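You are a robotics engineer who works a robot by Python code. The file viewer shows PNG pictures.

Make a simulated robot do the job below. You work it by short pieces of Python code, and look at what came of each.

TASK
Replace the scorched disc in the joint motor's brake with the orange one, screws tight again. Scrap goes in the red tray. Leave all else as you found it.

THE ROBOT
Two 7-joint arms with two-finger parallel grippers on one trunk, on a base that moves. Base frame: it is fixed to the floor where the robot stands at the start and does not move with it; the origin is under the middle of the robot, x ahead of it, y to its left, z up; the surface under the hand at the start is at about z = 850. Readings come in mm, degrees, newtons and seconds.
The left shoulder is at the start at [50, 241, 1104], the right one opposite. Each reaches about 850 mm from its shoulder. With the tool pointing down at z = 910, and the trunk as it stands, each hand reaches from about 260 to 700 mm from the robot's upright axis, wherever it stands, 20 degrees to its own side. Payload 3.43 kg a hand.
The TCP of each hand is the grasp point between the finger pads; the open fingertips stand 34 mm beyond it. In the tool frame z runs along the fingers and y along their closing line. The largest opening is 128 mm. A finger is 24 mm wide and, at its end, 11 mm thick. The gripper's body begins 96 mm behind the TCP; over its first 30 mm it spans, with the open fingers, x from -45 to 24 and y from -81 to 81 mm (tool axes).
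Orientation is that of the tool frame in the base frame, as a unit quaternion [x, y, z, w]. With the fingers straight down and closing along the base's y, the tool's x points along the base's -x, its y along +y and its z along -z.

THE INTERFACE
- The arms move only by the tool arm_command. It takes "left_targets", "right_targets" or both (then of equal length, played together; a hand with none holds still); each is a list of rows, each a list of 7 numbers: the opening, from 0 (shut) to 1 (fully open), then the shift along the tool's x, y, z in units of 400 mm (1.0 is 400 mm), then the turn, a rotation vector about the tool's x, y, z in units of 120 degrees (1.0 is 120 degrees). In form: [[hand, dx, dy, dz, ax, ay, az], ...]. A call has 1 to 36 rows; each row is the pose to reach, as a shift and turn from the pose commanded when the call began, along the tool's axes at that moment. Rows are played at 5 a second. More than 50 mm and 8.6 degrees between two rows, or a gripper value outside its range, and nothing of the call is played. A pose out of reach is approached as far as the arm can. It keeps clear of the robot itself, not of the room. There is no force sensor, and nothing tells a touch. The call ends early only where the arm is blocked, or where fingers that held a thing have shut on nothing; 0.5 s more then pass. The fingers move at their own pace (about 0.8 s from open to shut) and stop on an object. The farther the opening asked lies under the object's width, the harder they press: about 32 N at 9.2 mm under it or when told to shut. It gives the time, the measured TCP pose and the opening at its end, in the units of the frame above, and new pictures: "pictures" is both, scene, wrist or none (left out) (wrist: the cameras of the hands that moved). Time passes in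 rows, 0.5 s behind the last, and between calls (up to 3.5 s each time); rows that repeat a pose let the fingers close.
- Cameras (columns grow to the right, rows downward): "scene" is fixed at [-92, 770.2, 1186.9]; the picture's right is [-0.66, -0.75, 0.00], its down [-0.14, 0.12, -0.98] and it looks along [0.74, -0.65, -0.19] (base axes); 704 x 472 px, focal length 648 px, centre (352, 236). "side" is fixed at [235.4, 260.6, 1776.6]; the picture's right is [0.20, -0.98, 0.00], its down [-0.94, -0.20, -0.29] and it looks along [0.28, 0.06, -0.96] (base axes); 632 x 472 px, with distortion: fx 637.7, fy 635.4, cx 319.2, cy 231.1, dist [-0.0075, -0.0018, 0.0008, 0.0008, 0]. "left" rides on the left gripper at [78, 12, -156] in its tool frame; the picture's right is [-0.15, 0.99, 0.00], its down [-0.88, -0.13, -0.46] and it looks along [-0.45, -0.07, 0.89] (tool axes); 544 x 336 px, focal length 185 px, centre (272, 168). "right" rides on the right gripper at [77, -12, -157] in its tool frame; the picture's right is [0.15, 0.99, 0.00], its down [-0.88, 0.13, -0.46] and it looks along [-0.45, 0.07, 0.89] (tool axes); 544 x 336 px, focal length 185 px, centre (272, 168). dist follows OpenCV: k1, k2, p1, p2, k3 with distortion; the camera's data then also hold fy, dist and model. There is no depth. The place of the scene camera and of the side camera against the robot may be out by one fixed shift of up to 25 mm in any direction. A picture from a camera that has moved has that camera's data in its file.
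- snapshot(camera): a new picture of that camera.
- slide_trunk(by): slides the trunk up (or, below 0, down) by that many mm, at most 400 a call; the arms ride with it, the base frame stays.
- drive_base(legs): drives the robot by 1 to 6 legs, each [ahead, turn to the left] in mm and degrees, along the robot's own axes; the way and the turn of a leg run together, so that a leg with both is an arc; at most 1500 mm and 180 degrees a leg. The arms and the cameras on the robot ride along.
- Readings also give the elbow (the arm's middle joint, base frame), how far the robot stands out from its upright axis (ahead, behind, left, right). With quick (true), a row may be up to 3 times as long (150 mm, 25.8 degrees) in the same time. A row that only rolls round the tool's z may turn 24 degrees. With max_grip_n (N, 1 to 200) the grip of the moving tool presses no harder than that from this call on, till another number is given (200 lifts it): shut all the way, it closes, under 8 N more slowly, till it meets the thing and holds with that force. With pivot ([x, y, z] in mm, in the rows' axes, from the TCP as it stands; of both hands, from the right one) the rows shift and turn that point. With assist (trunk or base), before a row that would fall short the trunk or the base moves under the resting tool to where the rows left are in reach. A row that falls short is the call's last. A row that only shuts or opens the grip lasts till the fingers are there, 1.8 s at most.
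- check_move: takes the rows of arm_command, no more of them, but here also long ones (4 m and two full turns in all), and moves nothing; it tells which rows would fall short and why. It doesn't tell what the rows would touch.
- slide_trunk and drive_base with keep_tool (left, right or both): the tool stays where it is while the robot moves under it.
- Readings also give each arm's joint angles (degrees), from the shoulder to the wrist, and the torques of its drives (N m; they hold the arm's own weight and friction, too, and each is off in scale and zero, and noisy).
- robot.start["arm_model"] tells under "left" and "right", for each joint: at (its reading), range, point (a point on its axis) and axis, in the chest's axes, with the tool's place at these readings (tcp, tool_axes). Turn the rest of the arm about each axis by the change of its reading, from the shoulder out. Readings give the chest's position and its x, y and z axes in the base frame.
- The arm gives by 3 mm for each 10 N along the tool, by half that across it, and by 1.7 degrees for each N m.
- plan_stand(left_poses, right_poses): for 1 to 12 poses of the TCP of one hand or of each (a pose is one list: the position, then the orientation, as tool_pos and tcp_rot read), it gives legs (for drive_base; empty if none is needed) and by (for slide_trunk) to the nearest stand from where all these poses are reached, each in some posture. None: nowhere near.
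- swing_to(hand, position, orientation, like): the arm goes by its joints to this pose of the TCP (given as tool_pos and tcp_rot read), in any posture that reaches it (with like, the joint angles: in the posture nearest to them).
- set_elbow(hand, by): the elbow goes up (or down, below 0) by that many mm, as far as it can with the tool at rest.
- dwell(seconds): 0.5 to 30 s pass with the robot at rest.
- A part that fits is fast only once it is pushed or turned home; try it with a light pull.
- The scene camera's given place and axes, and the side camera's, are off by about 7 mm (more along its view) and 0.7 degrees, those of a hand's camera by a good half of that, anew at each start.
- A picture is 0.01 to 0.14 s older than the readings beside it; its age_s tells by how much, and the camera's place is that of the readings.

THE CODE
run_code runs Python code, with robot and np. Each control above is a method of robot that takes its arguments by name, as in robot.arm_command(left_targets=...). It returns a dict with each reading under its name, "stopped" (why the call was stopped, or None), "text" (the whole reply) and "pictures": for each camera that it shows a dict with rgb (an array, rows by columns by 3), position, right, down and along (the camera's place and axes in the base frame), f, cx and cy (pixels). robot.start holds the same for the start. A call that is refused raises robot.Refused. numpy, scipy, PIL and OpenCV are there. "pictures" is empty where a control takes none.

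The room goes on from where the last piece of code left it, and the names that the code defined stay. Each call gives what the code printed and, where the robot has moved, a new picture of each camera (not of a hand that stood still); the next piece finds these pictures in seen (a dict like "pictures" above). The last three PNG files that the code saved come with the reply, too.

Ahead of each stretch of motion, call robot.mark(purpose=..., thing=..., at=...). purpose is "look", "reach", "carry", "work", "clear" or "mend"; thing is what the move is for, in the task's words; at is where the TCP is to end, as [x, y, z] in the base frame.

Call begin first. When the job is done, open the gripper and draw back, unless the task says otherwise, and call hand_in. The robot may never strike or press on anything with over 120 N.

Request:
begin()

```text
The code runs in /workdir/runs/start0.
clock: 0.0
left_tool_pos: [202.7, 313.5, 1162.0]
left_tcp_rot: [0.0, 1.0, -0.001, 0.0]
left_opening: 128.0
left_joint angles: [21.9, 122.9, 29.4, 120.2, -32.1, 111.0, -135.6]
left_joint torques: [1.21, 9.03, 2.3, -6.04, -0.04, 0.01, 0.05]
left_elbow: [-3.0, 495.9, 1276.4]
right_tool_pos: [372.3, 0.9, 1177.8]
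right_tcp_rot: [0.0, 1.0, 0.002, 0.001]
right_opening: 128.2
right_joint angles: [129.8, 8.3, -84.0, 75.1, -53.1, 109.1, -104.6]
right_joint torques: [11.08, 1.36, 5.89, -3.6, -0.03, -0.03, -0.07]
right_elbow: [287.8, -267.5, 1303.5]
trunk travel left (down, up): [-276.0, 125.0]
robot x, y, heading: [2.4, 1.9, -0.2]
stands out: [418.0, 280.0, 571.0, 328.0]
chest position: [0.9, 0.1, 1104.5]
chest axes: [[1.0, 0.0, 0.0], [0.0, 1.0, 0.0], [0.0, 0.0, 1.0]]
at 0 s; pictures: scene, right, left, side
```

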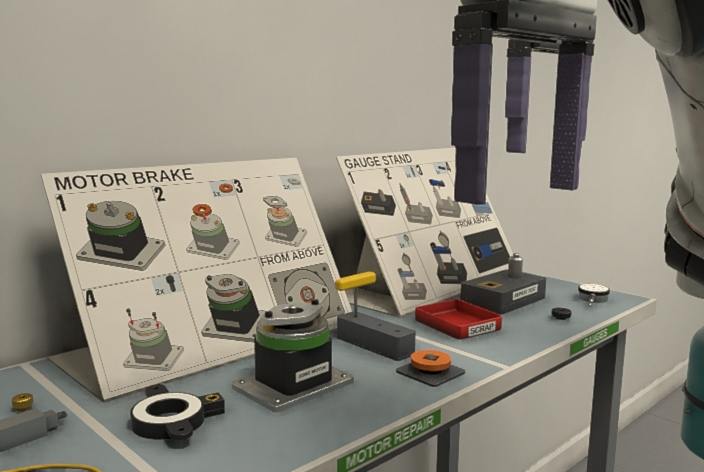

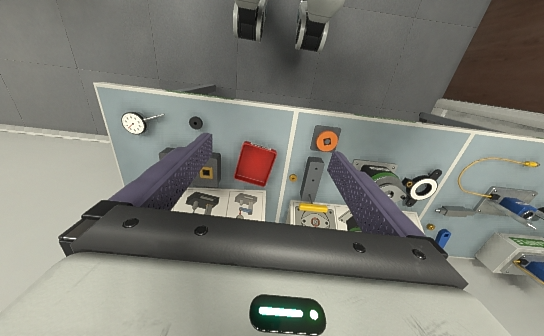

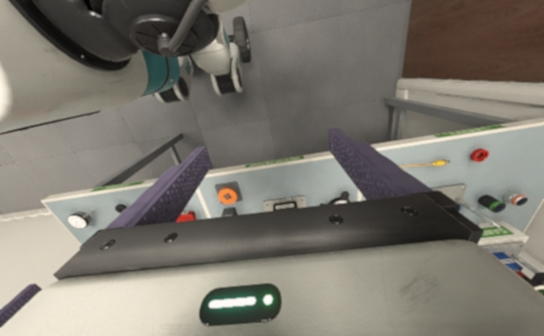

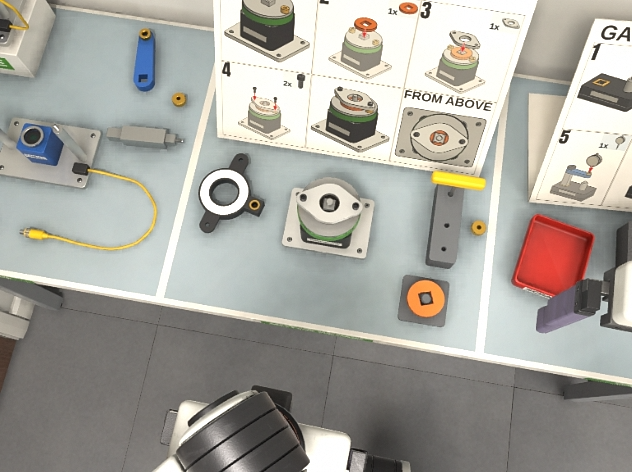

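```python
from PIL import Image
import cv2, json
print(robot.start.keys())
P=robot.start['pictures']
for k,v in P.items():
    print(k,{a:(b if a!='rgb' else b.shape) for a,b in v.items()})
def crop(rgb,box,s,name):
    im=Image.fromarray(rgb).crop(box); im=im.resize((int(im.width*s),int(im.height*s)),Image.LANCZOS); im.save(name)
crop(P['scene']['rgb'],(30,150,360,410),4,'a.png')
crop(P['scene']['rgb'],(220,250,520,420),5,'b.png')
crop(P['side']['rgb'],(200,0,540,340),4,'c.png')
print(robot.start['arm_model'])
print(robot.start['text'])
```

```text
dict_keys(['stopped', 'text', 'clock', 'left_tool_pos', 'left_tcp_rot', 'left_opening', 'left_joint angles', 'left_joint torques', 'left_elbow', 'right_tool_pos', 'right_tcp_rot', 'right_opening', 'right_joint angles', 'right_joint torques', 'right_elbow', 'trunk travel left (down, up)', 'robot x, y, heading', 'stands out', 'chest position', 'chest axes', 'pictures', 'arm_model'])
scene {'position': array([ -92. ,  770.2, 1186.9]), 'right': array([-0.662 , -0.7495,  0.    ]), 'down': array([-0.1408,  0.1244, -0.9822]), 'along': array([ 0.7362, -0.6502, -0.1879]), 'f': 648.4, 'cx': 352.0, 'cy': 236.0, 'age_s': 0.082, 'rgb': (472, 704, 3)}
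right {'position': array([ 294.6,  -10.6, 1335.6]), 'right': array([-0.1457,  0.9893,  0.0023]), 'down': array([0.8802, 0.1286, 0.457 ]), 'along': array([ 0.4518,  0.0687, -0.8895]), 'f': 185.4, 'cx': 272.0, 'cy': 168.0, 'age_s': 0.04, 'rgb': (336, 544, 3)}
left {'position': array([ 124.7,  322.9, 1319. ]), 'right': array([1.466e-01, 9.892e-01, 2.000e-04]), 'down': array([ 0.8802, -0.1305,  0.4562]), 'along': array([ 0.4513, -0.0667, -0.8898]), 'f': 185.4, 'cx': 272.0, 'cy': 168.0, 'age_s': 0.021, 'rgb': (336, 544, 3)}
side {'position': array([ 235.4,  260.6, 1776.6]), 'right': array([ 0.2036, -0.9791,  0.    ]), 'down': array([-0.9377, -0.195 , -0.2877]), 'along': array([ 0.2817,  0.0586, -0.9577]), 'f': 637.7, 'cx': 319.2, 'cy': 231.1, 'fy': 635.4, 'dist': array([-0.0075, -0.0018,  0.0008,  0.0008,  0.    ]), 'model': 'radial', 'age_s': 0.103, 'rgb': (472, 632, 3)}
{'left': {'at': [21.91, 122.87, 29.43, 120.19, -32.06, 111.02, -135.62], 'range': [[-66.0, 170.0], [-23.0, 147.0], [-147.0, 147.0], [2.0, 144.0], [-164.0, 164.0], [-115.0, 115.0], [-172.0, 172.0]], 'point': [[50.0, 176.8, 0.0], [50.0, 241.2, 0.0], [31.2, 319.3, 46.8], [0.3, 496.2, 170.2], [67.4, 445.4, 220.5], [203.5, 312.2, 293.7], [203.5, 312.2, 238.7]], 'axis': [[0.0, -1.0, 0.0], [0.9278, 0.0, 0.3732], [0.2025, -0.84, -0.5035], [0.7288, 0.4727, -0.4954], [-0.6672, 0.6528, -0.3587], [0.6994, 0.7148, 0.0001], [0.0, -0.0001, 1.0]], 'slides': [False, False, False, False, False, False, False], 'tcp': [203.5, 312.2, 57.7], 'tool_axes': [[-1.0, -0.0001, 0.0], [-0.0001, 1.0, 0.0001], [0.0, 0.0001, -1.0]]}, 'right': {'at': [129.8, 8.31, -84.02, 75.1, -53.07, 109.09, -104.57], 'range': [[-66.0, 170.0], [-23.0, 147.0], [-147.0, 147.0], [2.0, 144.0], [-164.0, 164.0], [-115.0, 115.0], [-172.0, 172.0]], 'point': [[50.0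, -176.7, 0.0], [50.0, -241.1, 0.0], [120.7, -254.6, 58.9], [286.5, -266.3, 199.8], [323.8, -186.4, 242.7], [372.3, 0.0, 309.9], [372.4, 0.1, 254.9]], 'axis': [[0.0, -1.0, 0.0], [0.6401, 0.0, -0.7683], [0.7602, -0.1446, 0.6334], [-0.6482, -0.1031, 0.7545], [0.2377, 0.9139, 0.3292], [-0.9677, 0.252, -0.0007], [0.0012, 0.002, -1.0]], 'slides': [False, False, False, False, False, False, False], 'tcp': [372.6, 0.5, 73.9], 'tool_axes': [[-1.0, 0.0005, -0.0012], [0.0005, 1.0, 0.002], [0.0012, 0.002, -1.0]]}}
clock: 0.0
left_tool_pos: [202.7, 313.5, 1162.0]
left_tcp_rot: [0.0, 1.0, -0.001, 0.0]
left_opening: 128.0
left_joint angles: [21.9, 122.9, 29.4, 120.2, -32.1, 111.0, -135.6]
left_joint torques: [1.21, 9.03, 2.3, -6.04, -0.04, 0.01, 0.05]
left_elbow: [-3.0, 495.9, 1276.4]
right_tool_pos: [372.3, 0.9, 1177.8]
right_tcp_rot: [0.0, 1.0, 0.002, 0.001]
right_opening: 128.2
right_joint angles: [129.8, 8.3, -84.0, 75.1, -53.1, 109.1, -104.6]
right_joint torques: [11.08, 1.36, 5.89, -3.6, -0.03, -0.03, -0.07]
right_elbow: [287.8, -267.5, 1303.5]
trunk travel left (down, up): [-276.0, 125.0]
robot x, y, heading: [2.4, 1.9, -0.2]
stands out: [418.0, 280.0, 571.0, 328.0]
chest position: [0.9, 0.1, 1104.5]
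chest axes: [[1.0, 0.0, 0.0], [0.0, 1.0, 0.0], [0.0, 0.0, 1.0]]
at 0 s; pictures: a.png, b.png, c.png
```

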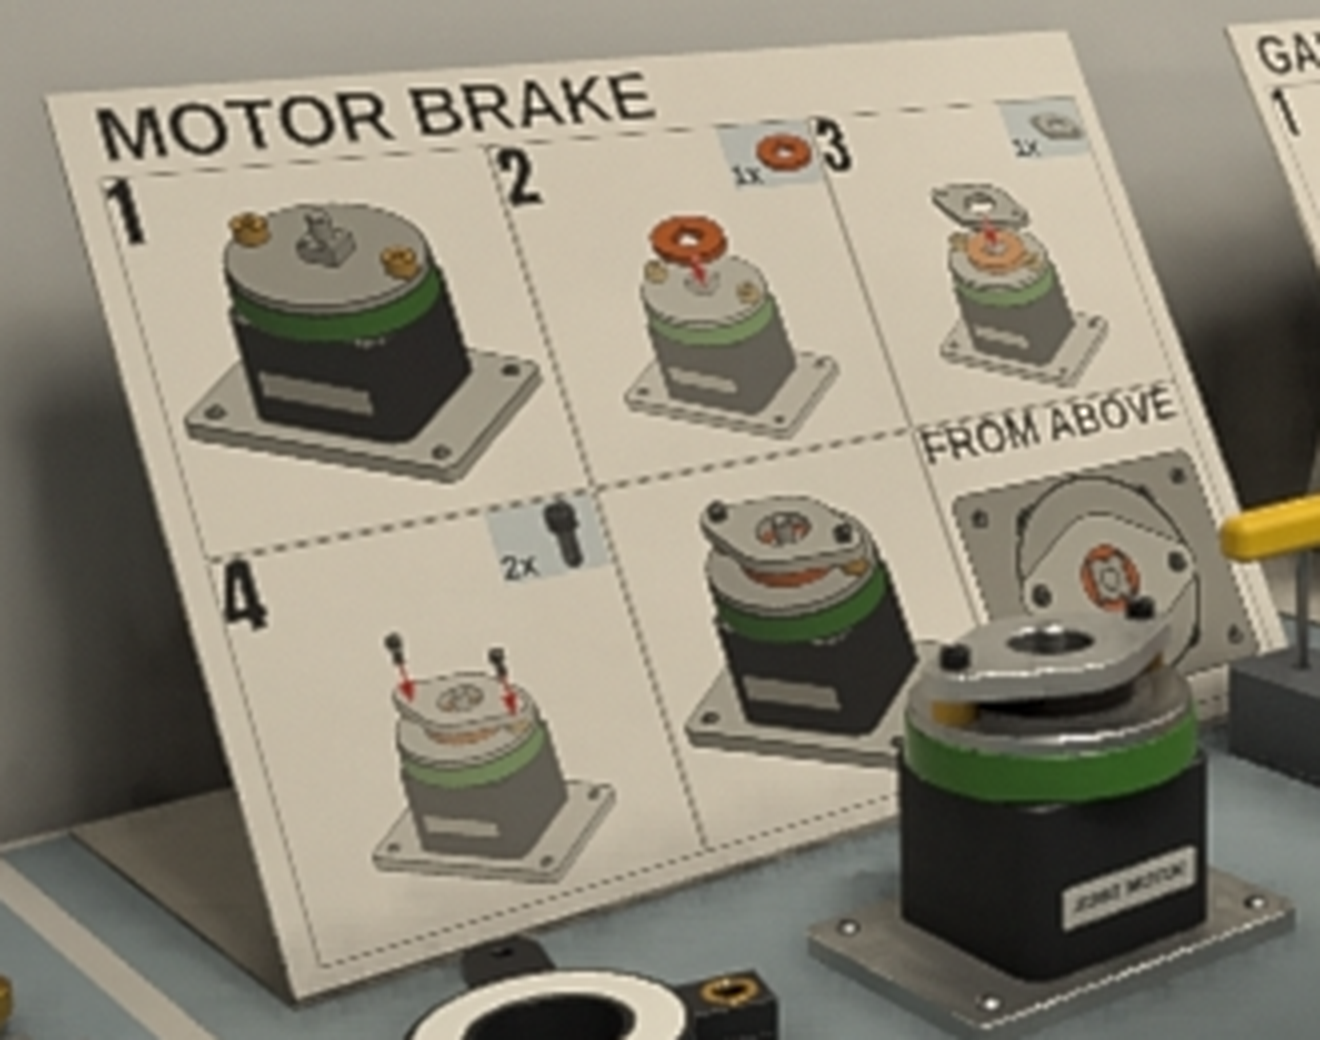

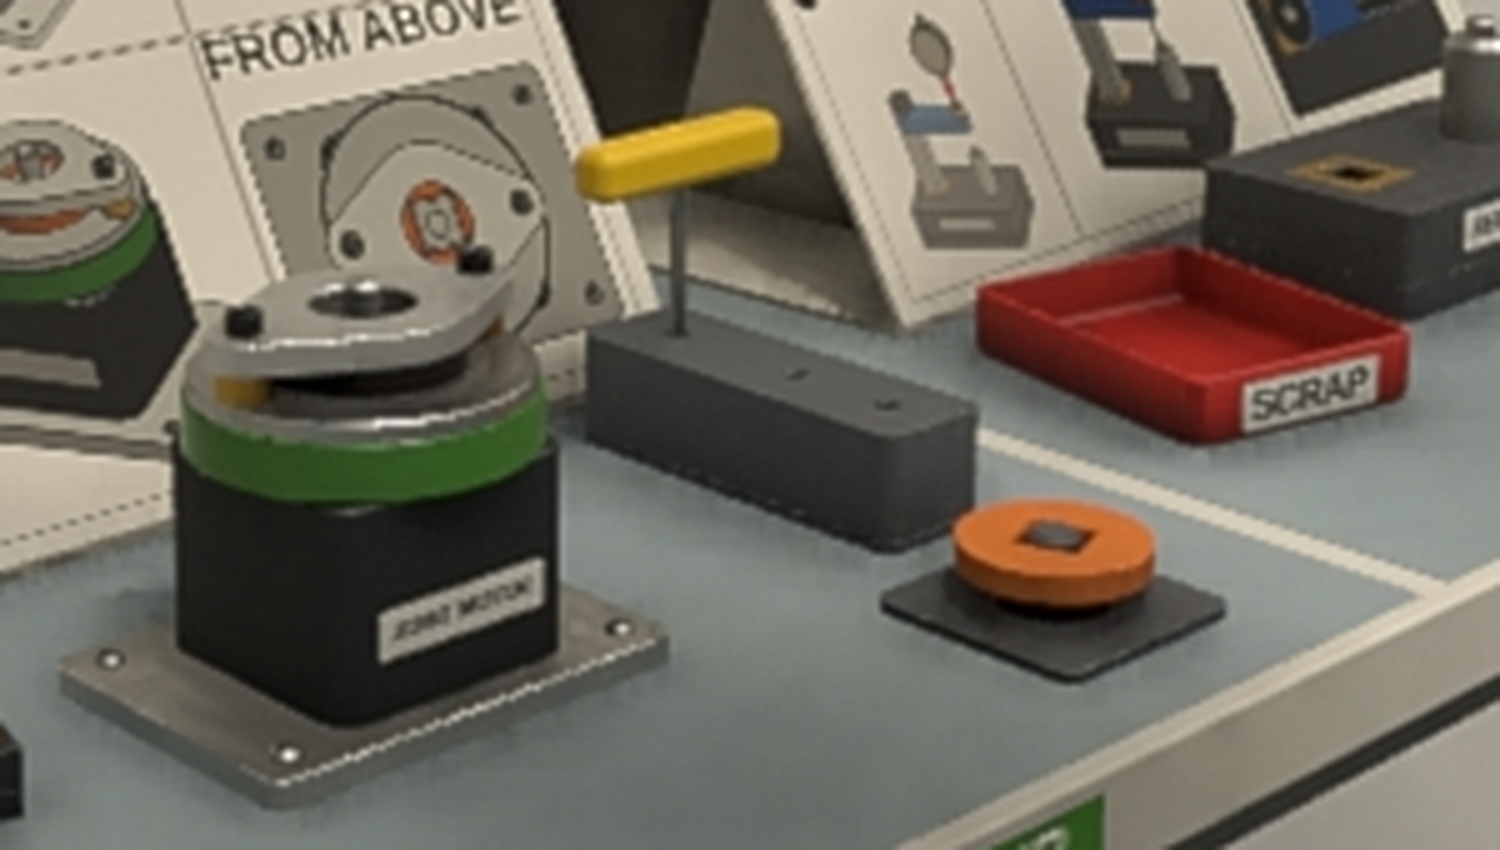

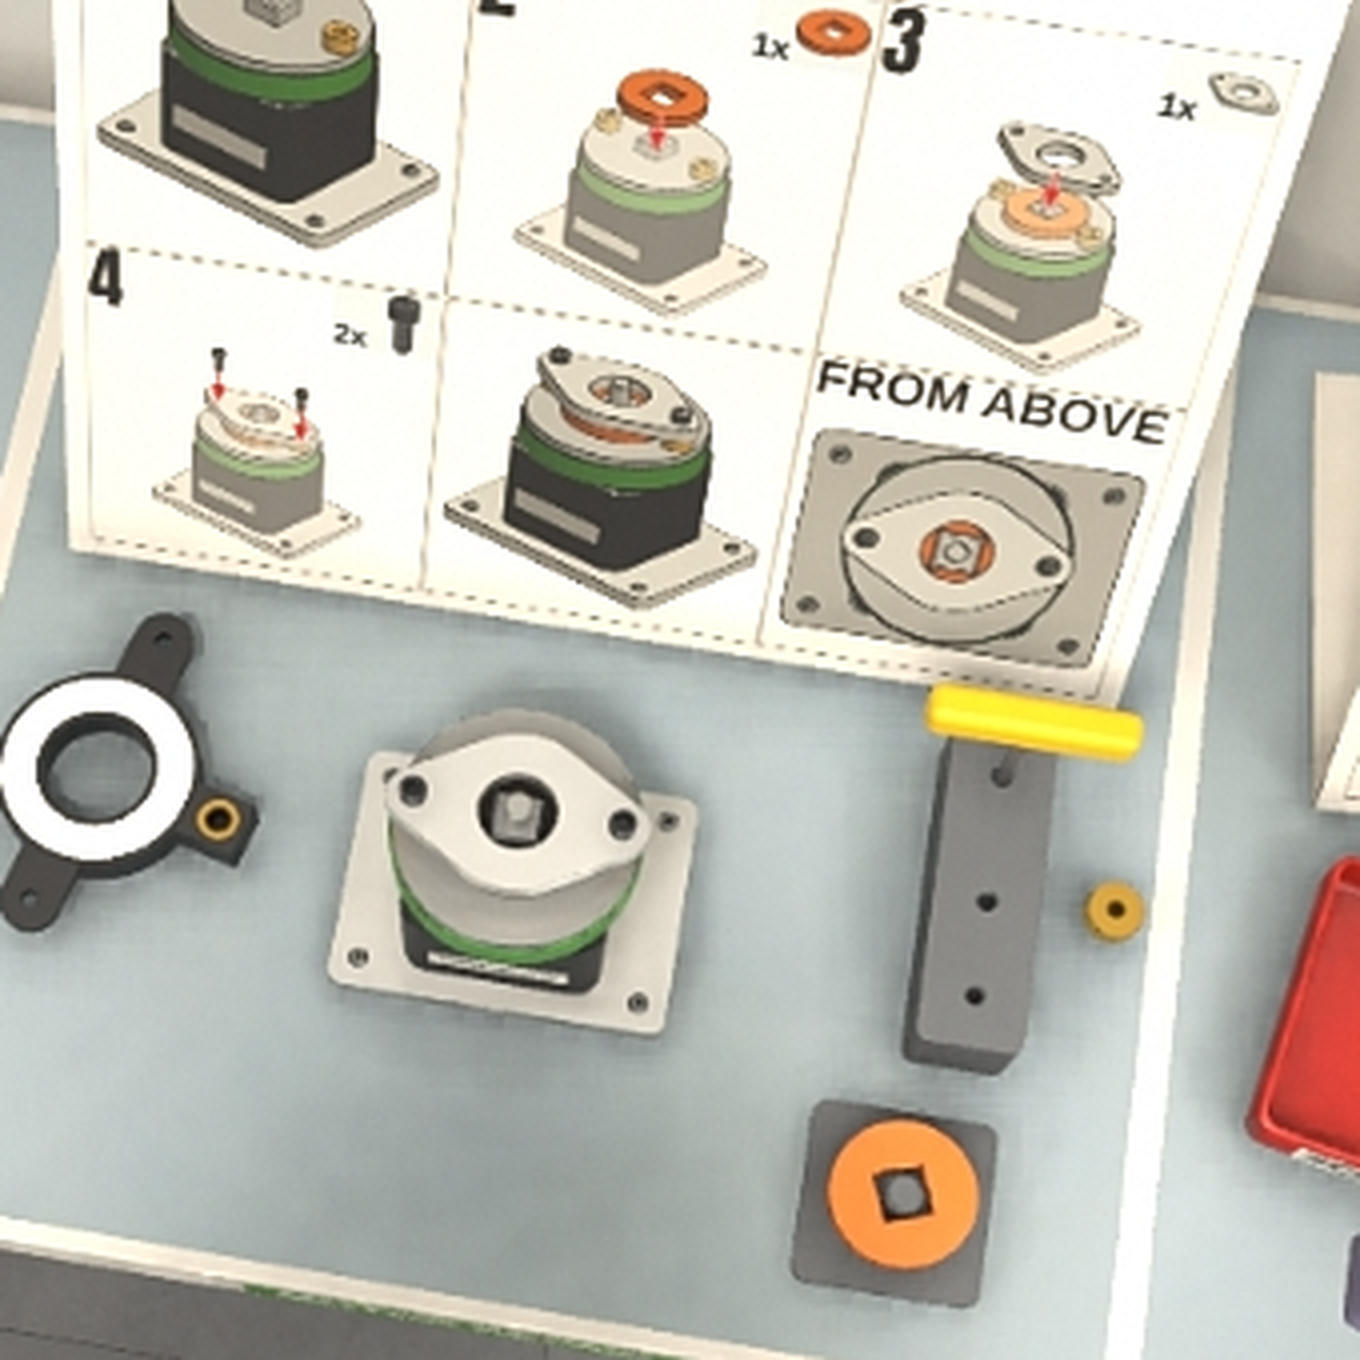

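```python
import time
def snap(cam,n=8):
    acc=None
    for i in range(n):
        r=robot.snapshot(camera=cam); p=r['pictures'][cam]
        acc=p['rgb'].astype(np.float64) if acc is None else acc+p['rgb']
    p=dict(p); p['f32']=(acc/n).astype(np.float32); p['rgb']=np.clip(acc/n+.5,0,255).astype(np.uint8); p['r']={k:v for k,v in r.items() if k!='pictures'}
    return p
t=time.time()
S0={c:snap(c,8) for c in ['scene','side','right','left']}
print(time.time()-t)
print(S0['left']['r']['text'])
from PIL import ImageDraw
def gcrop(p,box,s,name,step=10,pts=None,gamma=1.0,lines=None):
    rgb=p['f32'] if isinstance(p,dict) and 'f32' in p else (p['rgb'] if isinstance(p,dict) else p)
    x0,y0,x1,y1=box
    a=np.asarray(rgb,np.float32)[y0:y1,x0:x1]
    a=cv2.resize(a,None,fx=s,fy=s,interpolation=cv2.INTER_CUBIC)
    a=255*(np.clip(a,0,255)/255)**gamma
    im=Image.fromarray(a.astype(np.uint8)); d=ImageDraw.Draw(im)
    # pixel index coords: centre of pixel i at i
    T=lambda u,v:((u-x0+.5)*s,(v-y0+.5)*s)
    if step:
        for u in range((x0//step+1)*step,x1,step):
            X=T(u,0)[0]; d.line([(X,0),(X,8)],fill=(255,0,255)); d.text((X+2,8),str(u),fill=(255,0,255))
        for v in range((y0//step+1)*step,y1,step):
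            Y=T(0,v)[1]; d.line([(0,Y),(8,Y)],fill=(255,0,255)); d.text((10,Y-5),str(v),fill=(255,0,255))
    if pts is not None:
        for q in pts:
            X,Y=T(q[0],q[1]); d.line([(X-5,Y),(X+5,Y)],fill=(0,255,255)); d.line([(X,Y-5),(X,Y+5)],fill=(0,255,255))
    if lines is not None:
        for L in lines:
            d.line([T(q[0],q[1]) for q in L],fill=(255,0,0))
    im.save(name)
gcrop(S0['side'],(275,165,385,265),12,'a.png')
gcrop(S0['side'],(390,160,500,335),8,'b.png')
gcrop(S0['scene'],(225,290,360,420),10,'c.png',gamma=0.7)
```

```text
7.8489954471588135
taken
at 0 s; pictures: a.png, b.png, c.png
```

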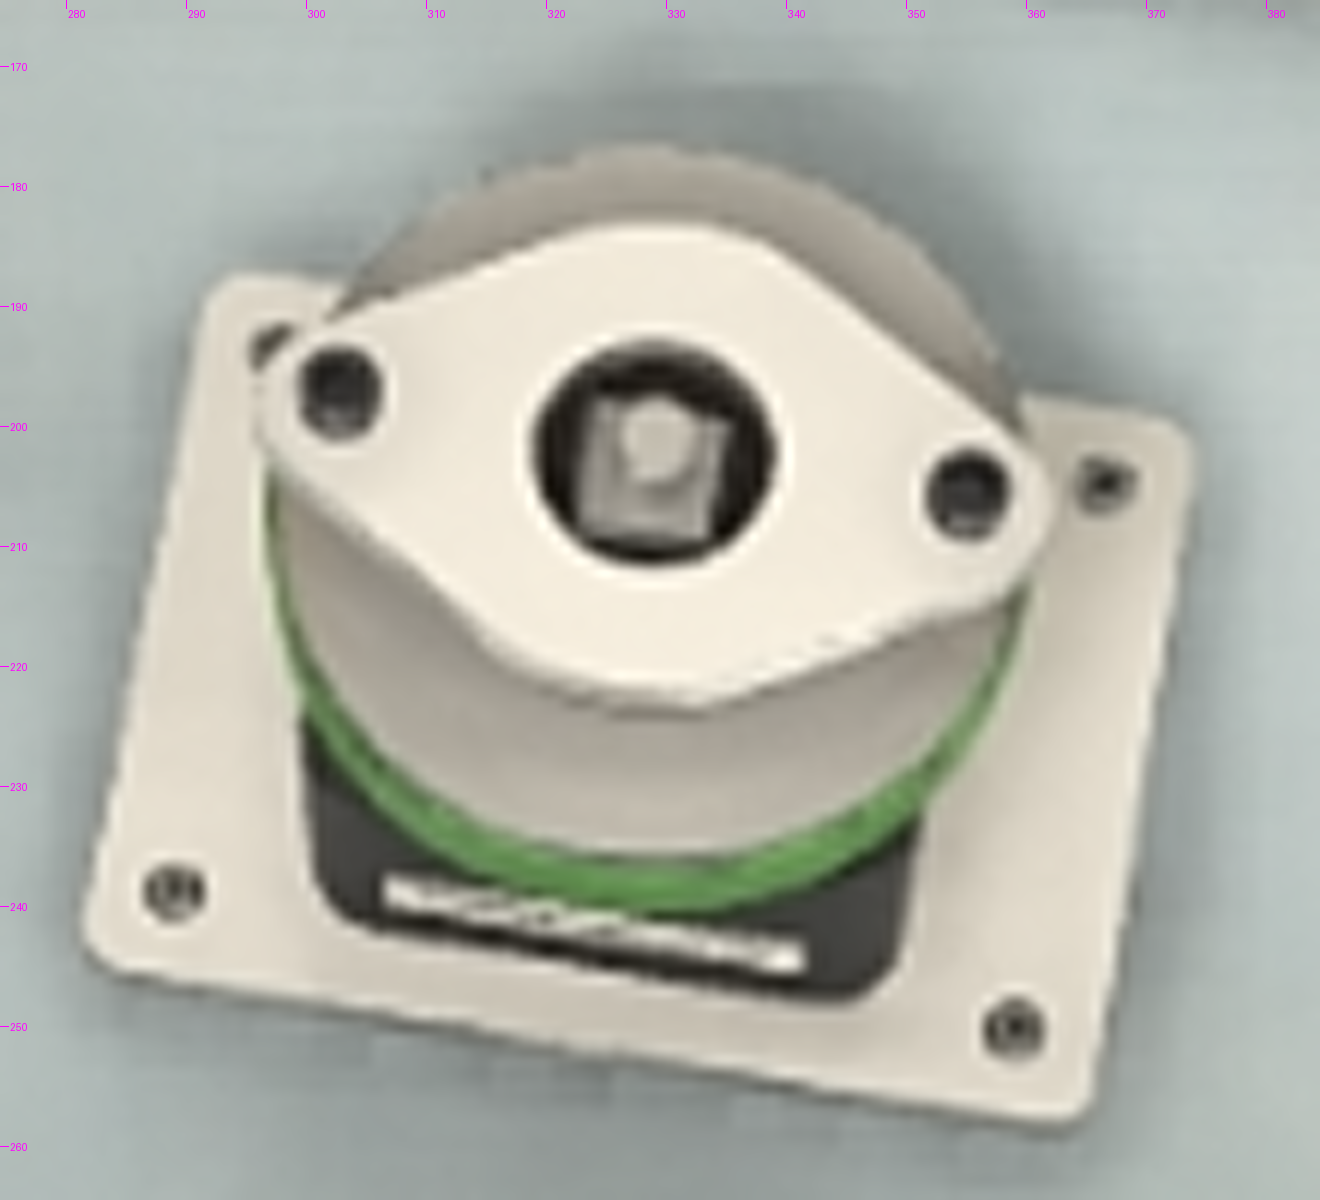

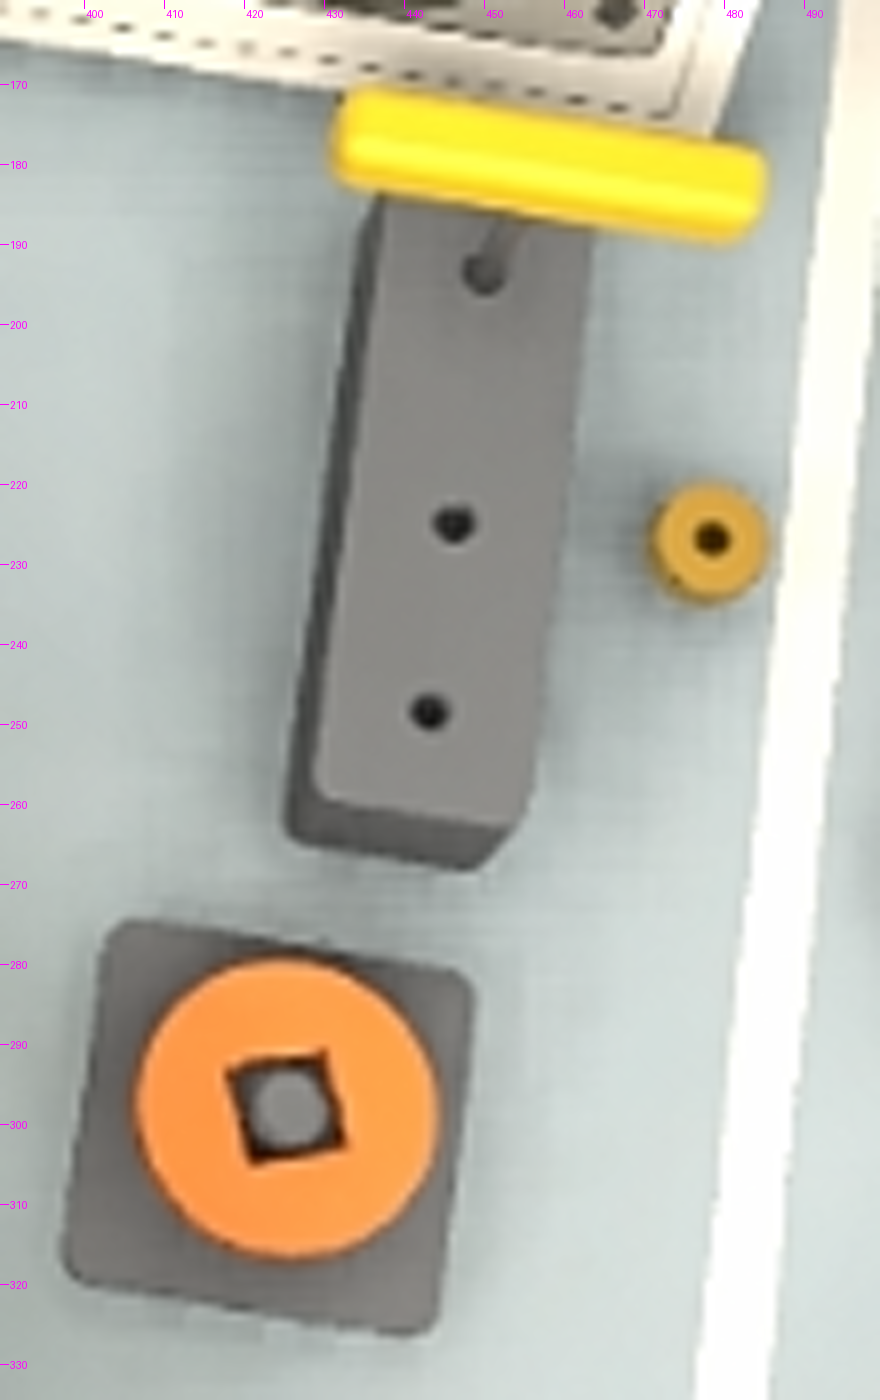

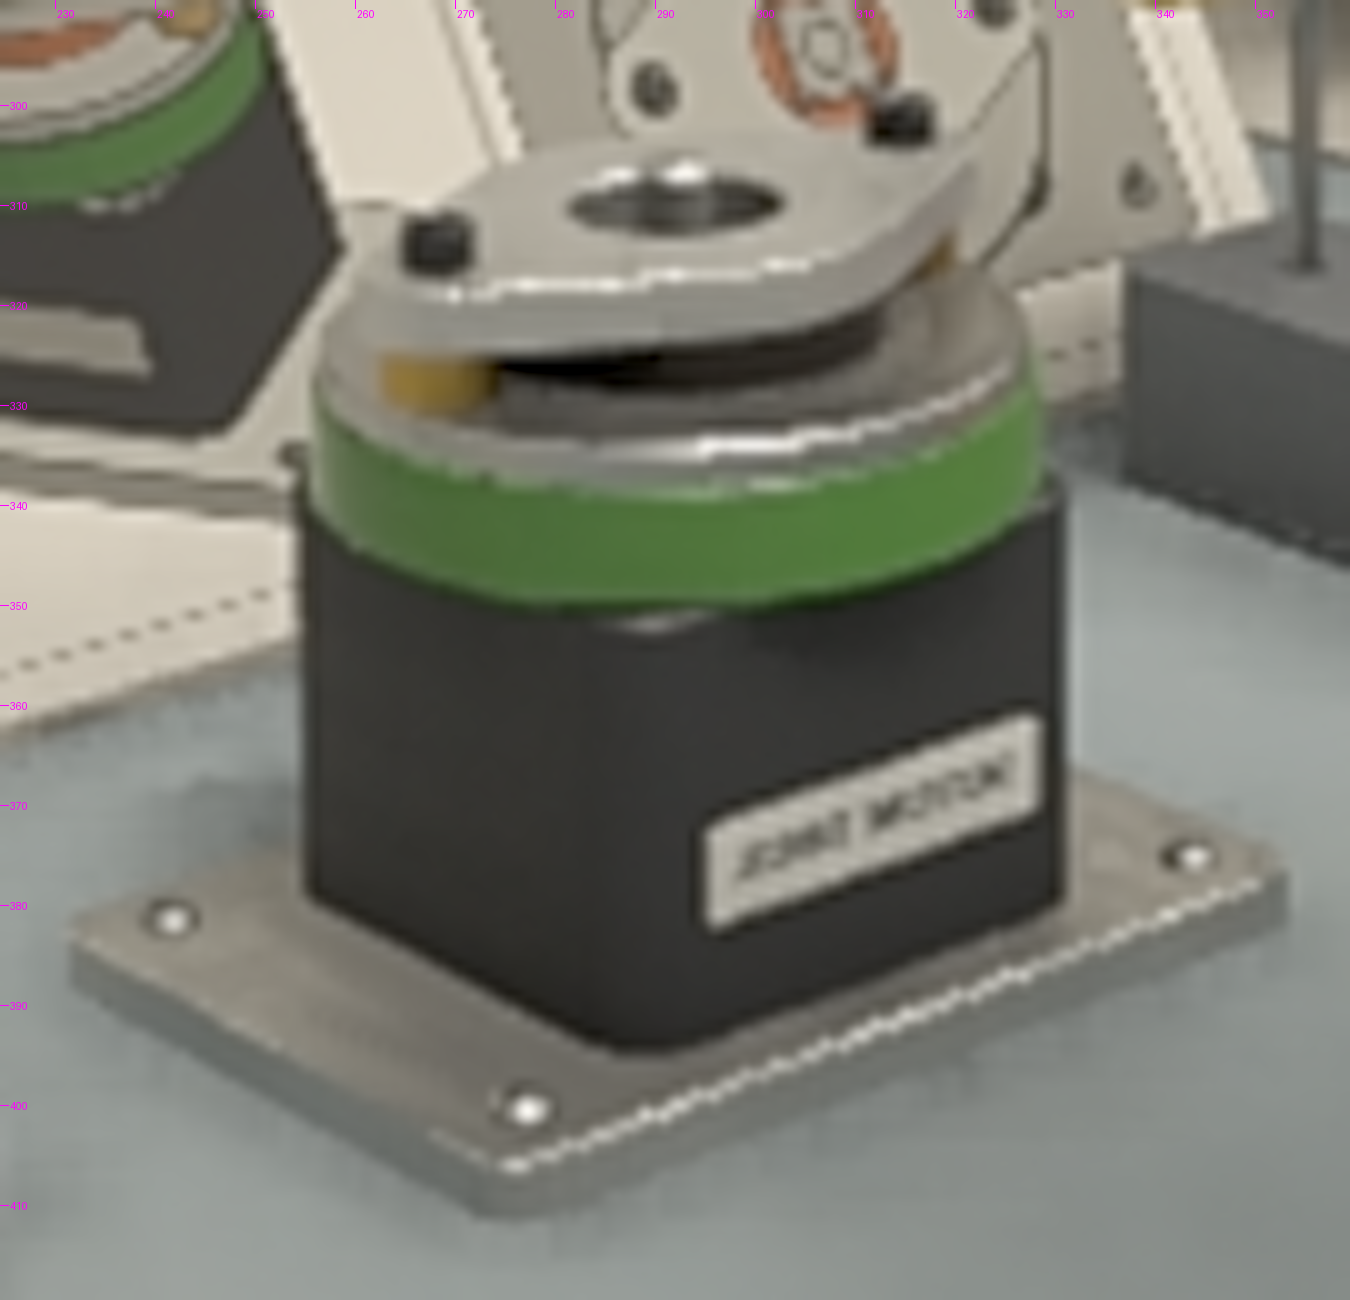

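```python
gcrop(S0['scene'],(325,260,475,395),9,'a.png',gamma=0.7)
gcrop(S0['right'],(275,115,455,235),8,'b.png',gamma=0.8)
gcrop(S0['left'],(180,120,380,230),7,'c.png',gamma=0.8)
```

```text
at 0 s; pictures: a.png, b.png, c.png
```

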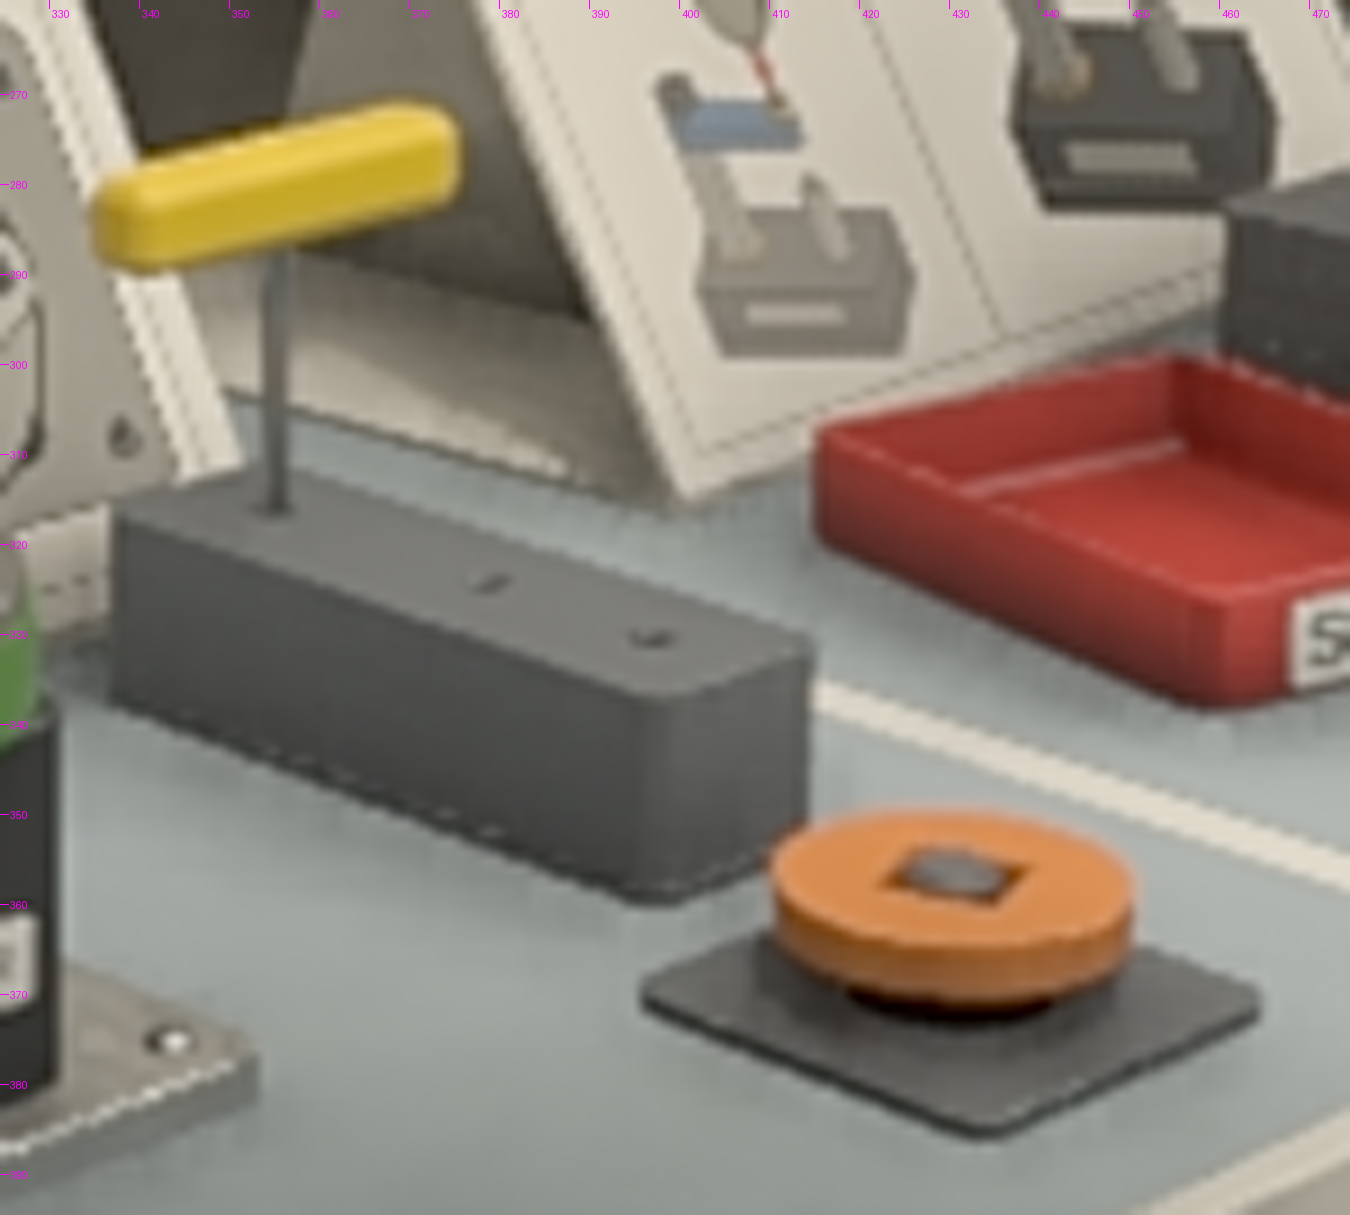

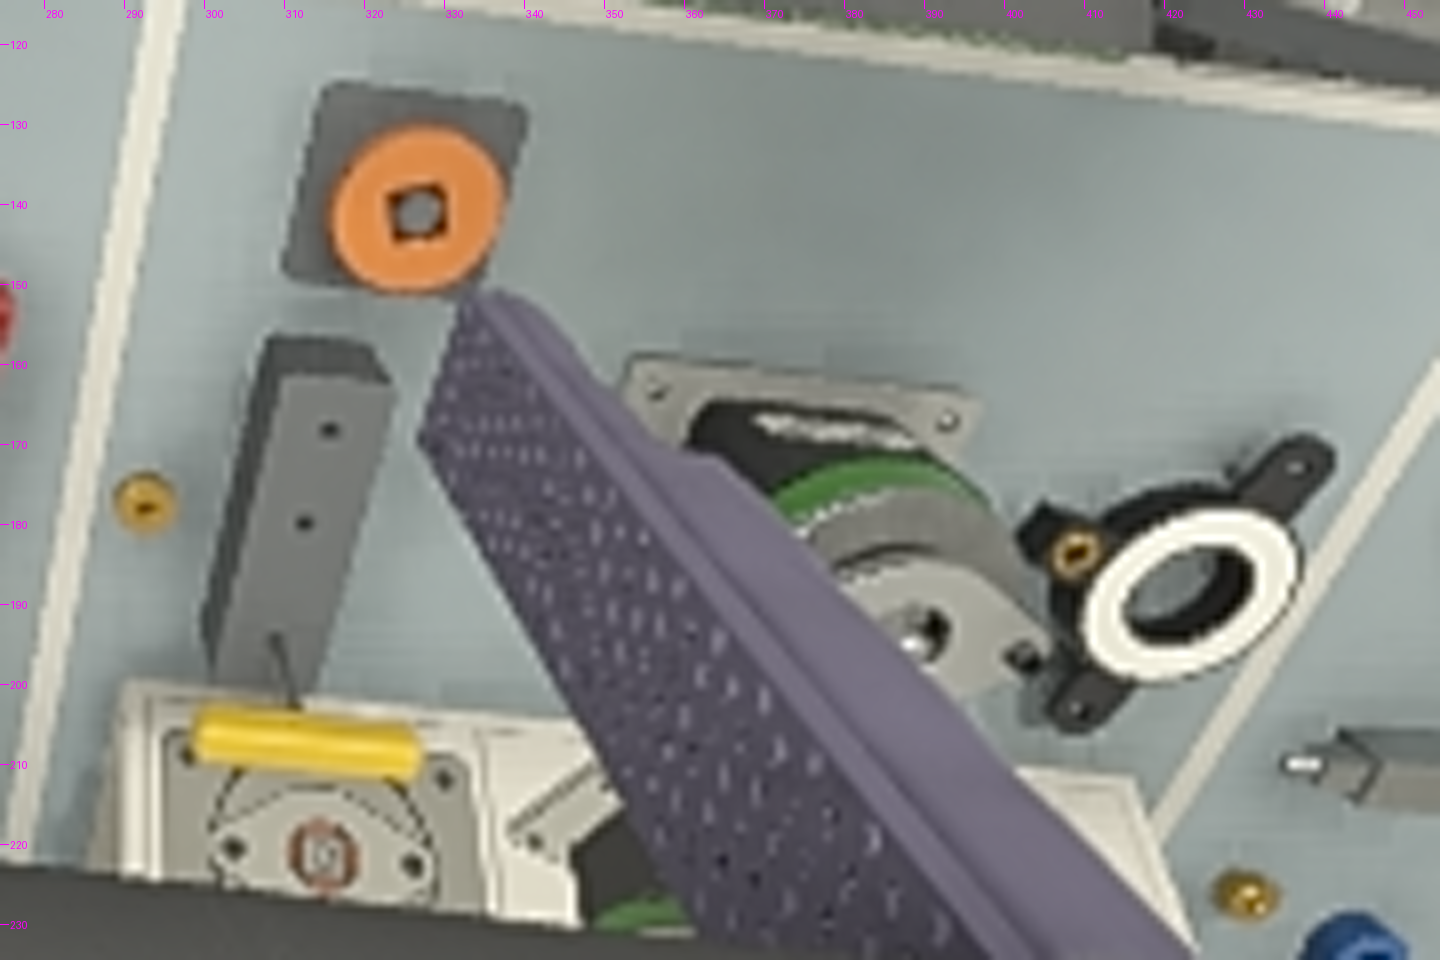

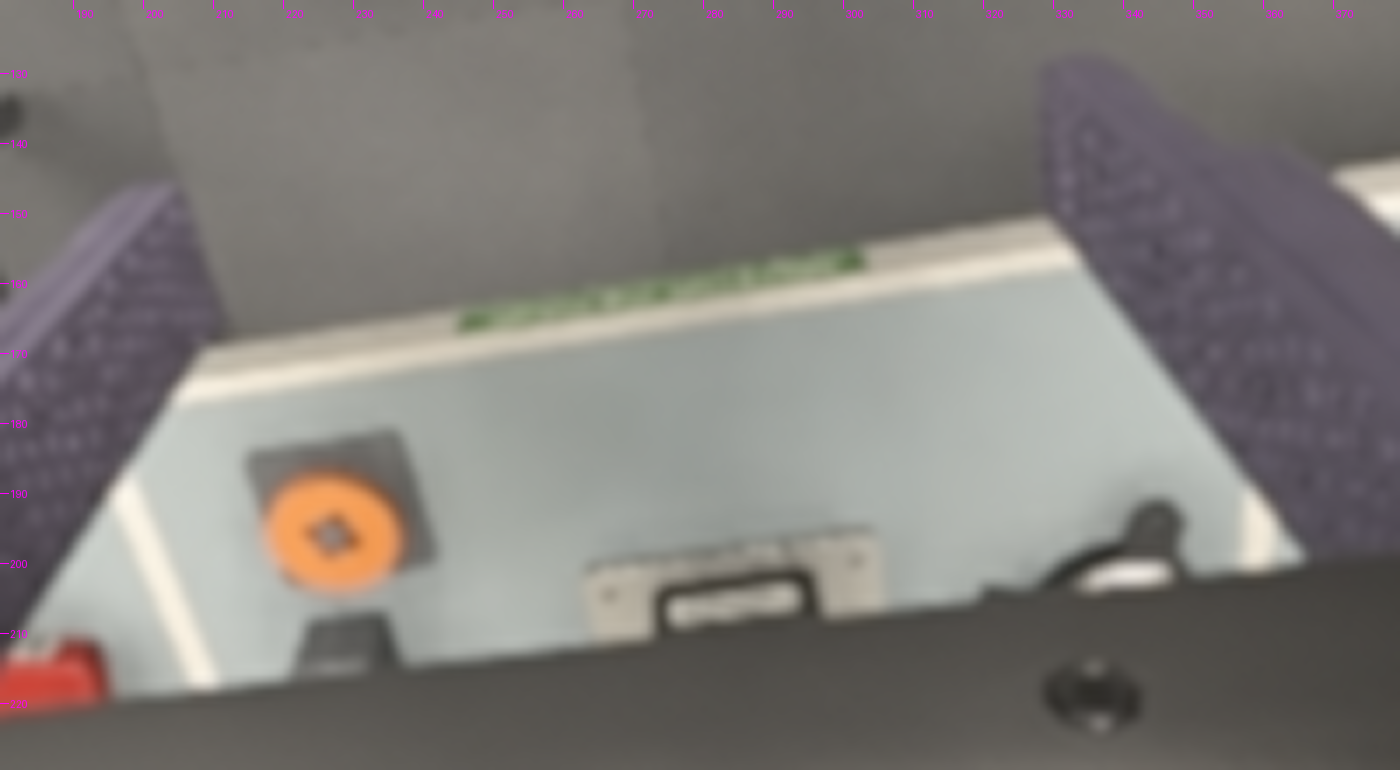

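```python
from scipy.spatial.transform import Rotation as Rot
from scipy.optimize import least_squares
np.set_printoptions(precision=2,suppress=True,linewidth=160)
CAL={c:np.zeros(6) for c in ['scene','side','left','right']}
def camRt(p,cam,cal=None):
    c=(CAL if cal is None else cal)[cam]
    R=np.stack([p['right'],p['down'],p['along']],1); U,_,Vt=np.linalg.svd(R); R=U@Vt
    return R@Rot.from_rotvec(np.radians(c[3:6])).as_matrix(), np.array(p['position'])+R@c[:3]
def proj(p,X,cal=None):
    R,t=camRt(p,p['cam'],cal); q=(np.asarray(X,float)-t)@R
    x=q[...,0]/q[...,2]; y=q[...,1]/q[...,2]
    if 'dist' in p:
        k1,k2,p1,p2,k3=p['dist']; r2=x*x+y*y; g=1+k1*r2+k2*r2**2+k3*r2**3
        x,y=x*g+2*p1*x*y+p2*(r2+2*x*x), y*g+p1*(r2+2*y*y)+2*p2*x*y
    return np.stack([p['f']*x+p['cx']-.5,p.get('fy',p['f'])*y+p['cy']-.5],-1)
def ray(p,uv):
    R,t=camRt(p,p['cam']); x=(uv[0]+.5-p['cx'])/p['f']; y=(uv[1]+.5-p['cy'])/p.get('fy',p['f'])
    if 'dist' in p:
        x,y=cv2.undistortPoints(np.array([[[x,y]]],float),np.eye(3),np.array(p['dist']))[0,0]
    d=R@np.array([x,y,1]); return t,d/np.linalg.norm(d)
def onz(p,uv,z):
    t,d=ray(p,uv); return t+d*(z-t[2])/d[2]
for c in S0: S0[c]['cam']=c
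_snap=snap
def snap(cam,n=8):
    p=_snap(cam,n); p['cam']=cam; return p
VIEWS={c+'0':S0[c] for c in S0}
OBS={'side0':dict(sL=(302.8,196.8),sR=(355.2,205.3),pc=(329,202.2),bFL=(289,238.75),bFR=(359,250.2),bBR=(366.6,204.75),bBL=(297.7,193.7),kh=(450,193.75),hA=(446.25,225),hB=(443.25,248.5),dc=(425.4,298),knob=(478.6,226.9),hc=(458.1,180)),
'scene0':dict(sL=(268.2,311.7),sR=(314.5,299.8),pc=(292,309.8),bBL=(241.7,381.3),bFL=(277,400.3),bFR=(343.3,375.1),kh=(355.05,316.3),hA=(378.9,324.3),hB=(396.9,330.3),dc=(430.4,356.7),hc=(355.3,280.3)),
'right0':dict(dc=(326.75,141),hB=(315.75,168.25),hA=(312.6,179.9),kh=(308.9,194.5),hc=(313,207.4),knob=(292.75,178),bFR=(356.6,163.4),bFL=(393,167),sL=(402.6,196.9)),
'left0':dict(dc=(227.1,195.9),bFR=(266.6,204.5),bFL=(301.6,199.5))}
def BA(sig=0.3,verbose=True):
    from collections import Counter
    cnt=Counter(n for v in OBS for n in OBS[v]); names=[n for n in cnt if cnt[n]>1]
    X0=[]
    for n in names:
        A=np.zeros((3,3));b=np.zeros(3)
        for v in OBS:
            if n in OBS[v]:
                t,d=ray(VIEWS[v],OBS[v][n]); M=np.eye(3)-np.outer(d,d); A+=M;b+=M@t
        X0.append(np.linalg.solve(A,b))
    cams=list(CAL)
    pri={'scene':[12]*3+[.6]*3,'side':[12]*3+[.6]*3,'left':[2.5]*3+[.3]*3,'right':[2.5]*3+[.3]*3}
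    def un(x): return {c:x[6*i:6*i+6] for i,c in enumerate(cams)},dict(zip(names,x[24:].reshape(-1,3)))
    def f(x):
        cal,X=un(x); r=[cal[c]/pri[c] for c in cams]
        for v in OBS:
            ns=[n for n in OBS[v] if n in X]
            r.append(((proj(VIEWS[v],np.array([X[n] for n in ns]),cal)-np.array([OBS[v][n] for n in ns]))/sig).ravel())
        return np.concatenate(r)
    s=least_squares(f,np.concatenate([CAL[c] for c in cams]+X0))
    cal,X=un(s.x); sd=np.sqrt(np.diag(np.linalg.inv(s.jac.T@s.jac))); scal,sX=un(sd)
    CAL.update(cal)
    if verbose:
        for c in cams: print(c,cal[c],scal[c])
        for n in names: print(n,X[n],sX[n])
        print('rms',np.sqrt(np.mean(s.fun[24:]**2))*sig)
    return X
X=BA()
```

```text
scene [  8.86  -9.39 -13.03   0.17   0.64   0.23] [5.41 6.17 6.73 0.38 0.3  0.32]
side [-4.18  1.7  -8.31 -0.12 -0.15  0.33] [5.98 5.89 4.77 0.35 0.36 0.24]
left [ 0.66  2.3   1.8  -0.22  0.04 -0.3 ] [2.27 2.22 2.2  0.25 0.26 0.25]
right [-0.1  -2.04 -0.73  0.19  0.08 -0.05] [2.38 2.19 2.16 0.25 0.25 0.22]
sL [511.79 346.42 966.36] [4.03 3.15 4.6 ]
sR [513.58 274.34 966.6 ] [4.04 2.79 4.61]
pc [512.94 310.37 961.06] [4.04 2.96 4.66]
bFL [475.16 362.73 871.36] [3.87 3.26 5.45]
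bFR [478.51 257.21 871.52] [3.84 2.74 5.44]
bBL [547.33 364.52 872.29] [4.45 3.35 5.52]
kh [582.12 141.83 899.81] [4.75 2.62 5.43]
hA [533.28 140.16 899.09] [4.3  2.56 5.34]
hB [497.51 139.51 898.91] [3.98 2.52 5.29]
dc [424.16 151.93 884.08] [3.42 2.5  5.32]
knob [547.31  89.83 877.55] [4.63 2.69 6.26]
hc [582.24 141.48 955.58] [4.68 2.55 4.9 ]
rms 0.10011489244282207
at 0 s; pictures: none, as the robot has not moved
```

```python
gcrop(S0['scene'],(440,0,610,215),6,'a.png',gamma=0.6)
gcrop(S0['side'],(520,240,632,350),10,'b.png',gamma=0.8)
gcrop(S0['right'],(100,110,430,260),4.5,'c.png',gamma=0.7)
```

```text
at 0 s; pictures: a.png, b.png, c.png
```

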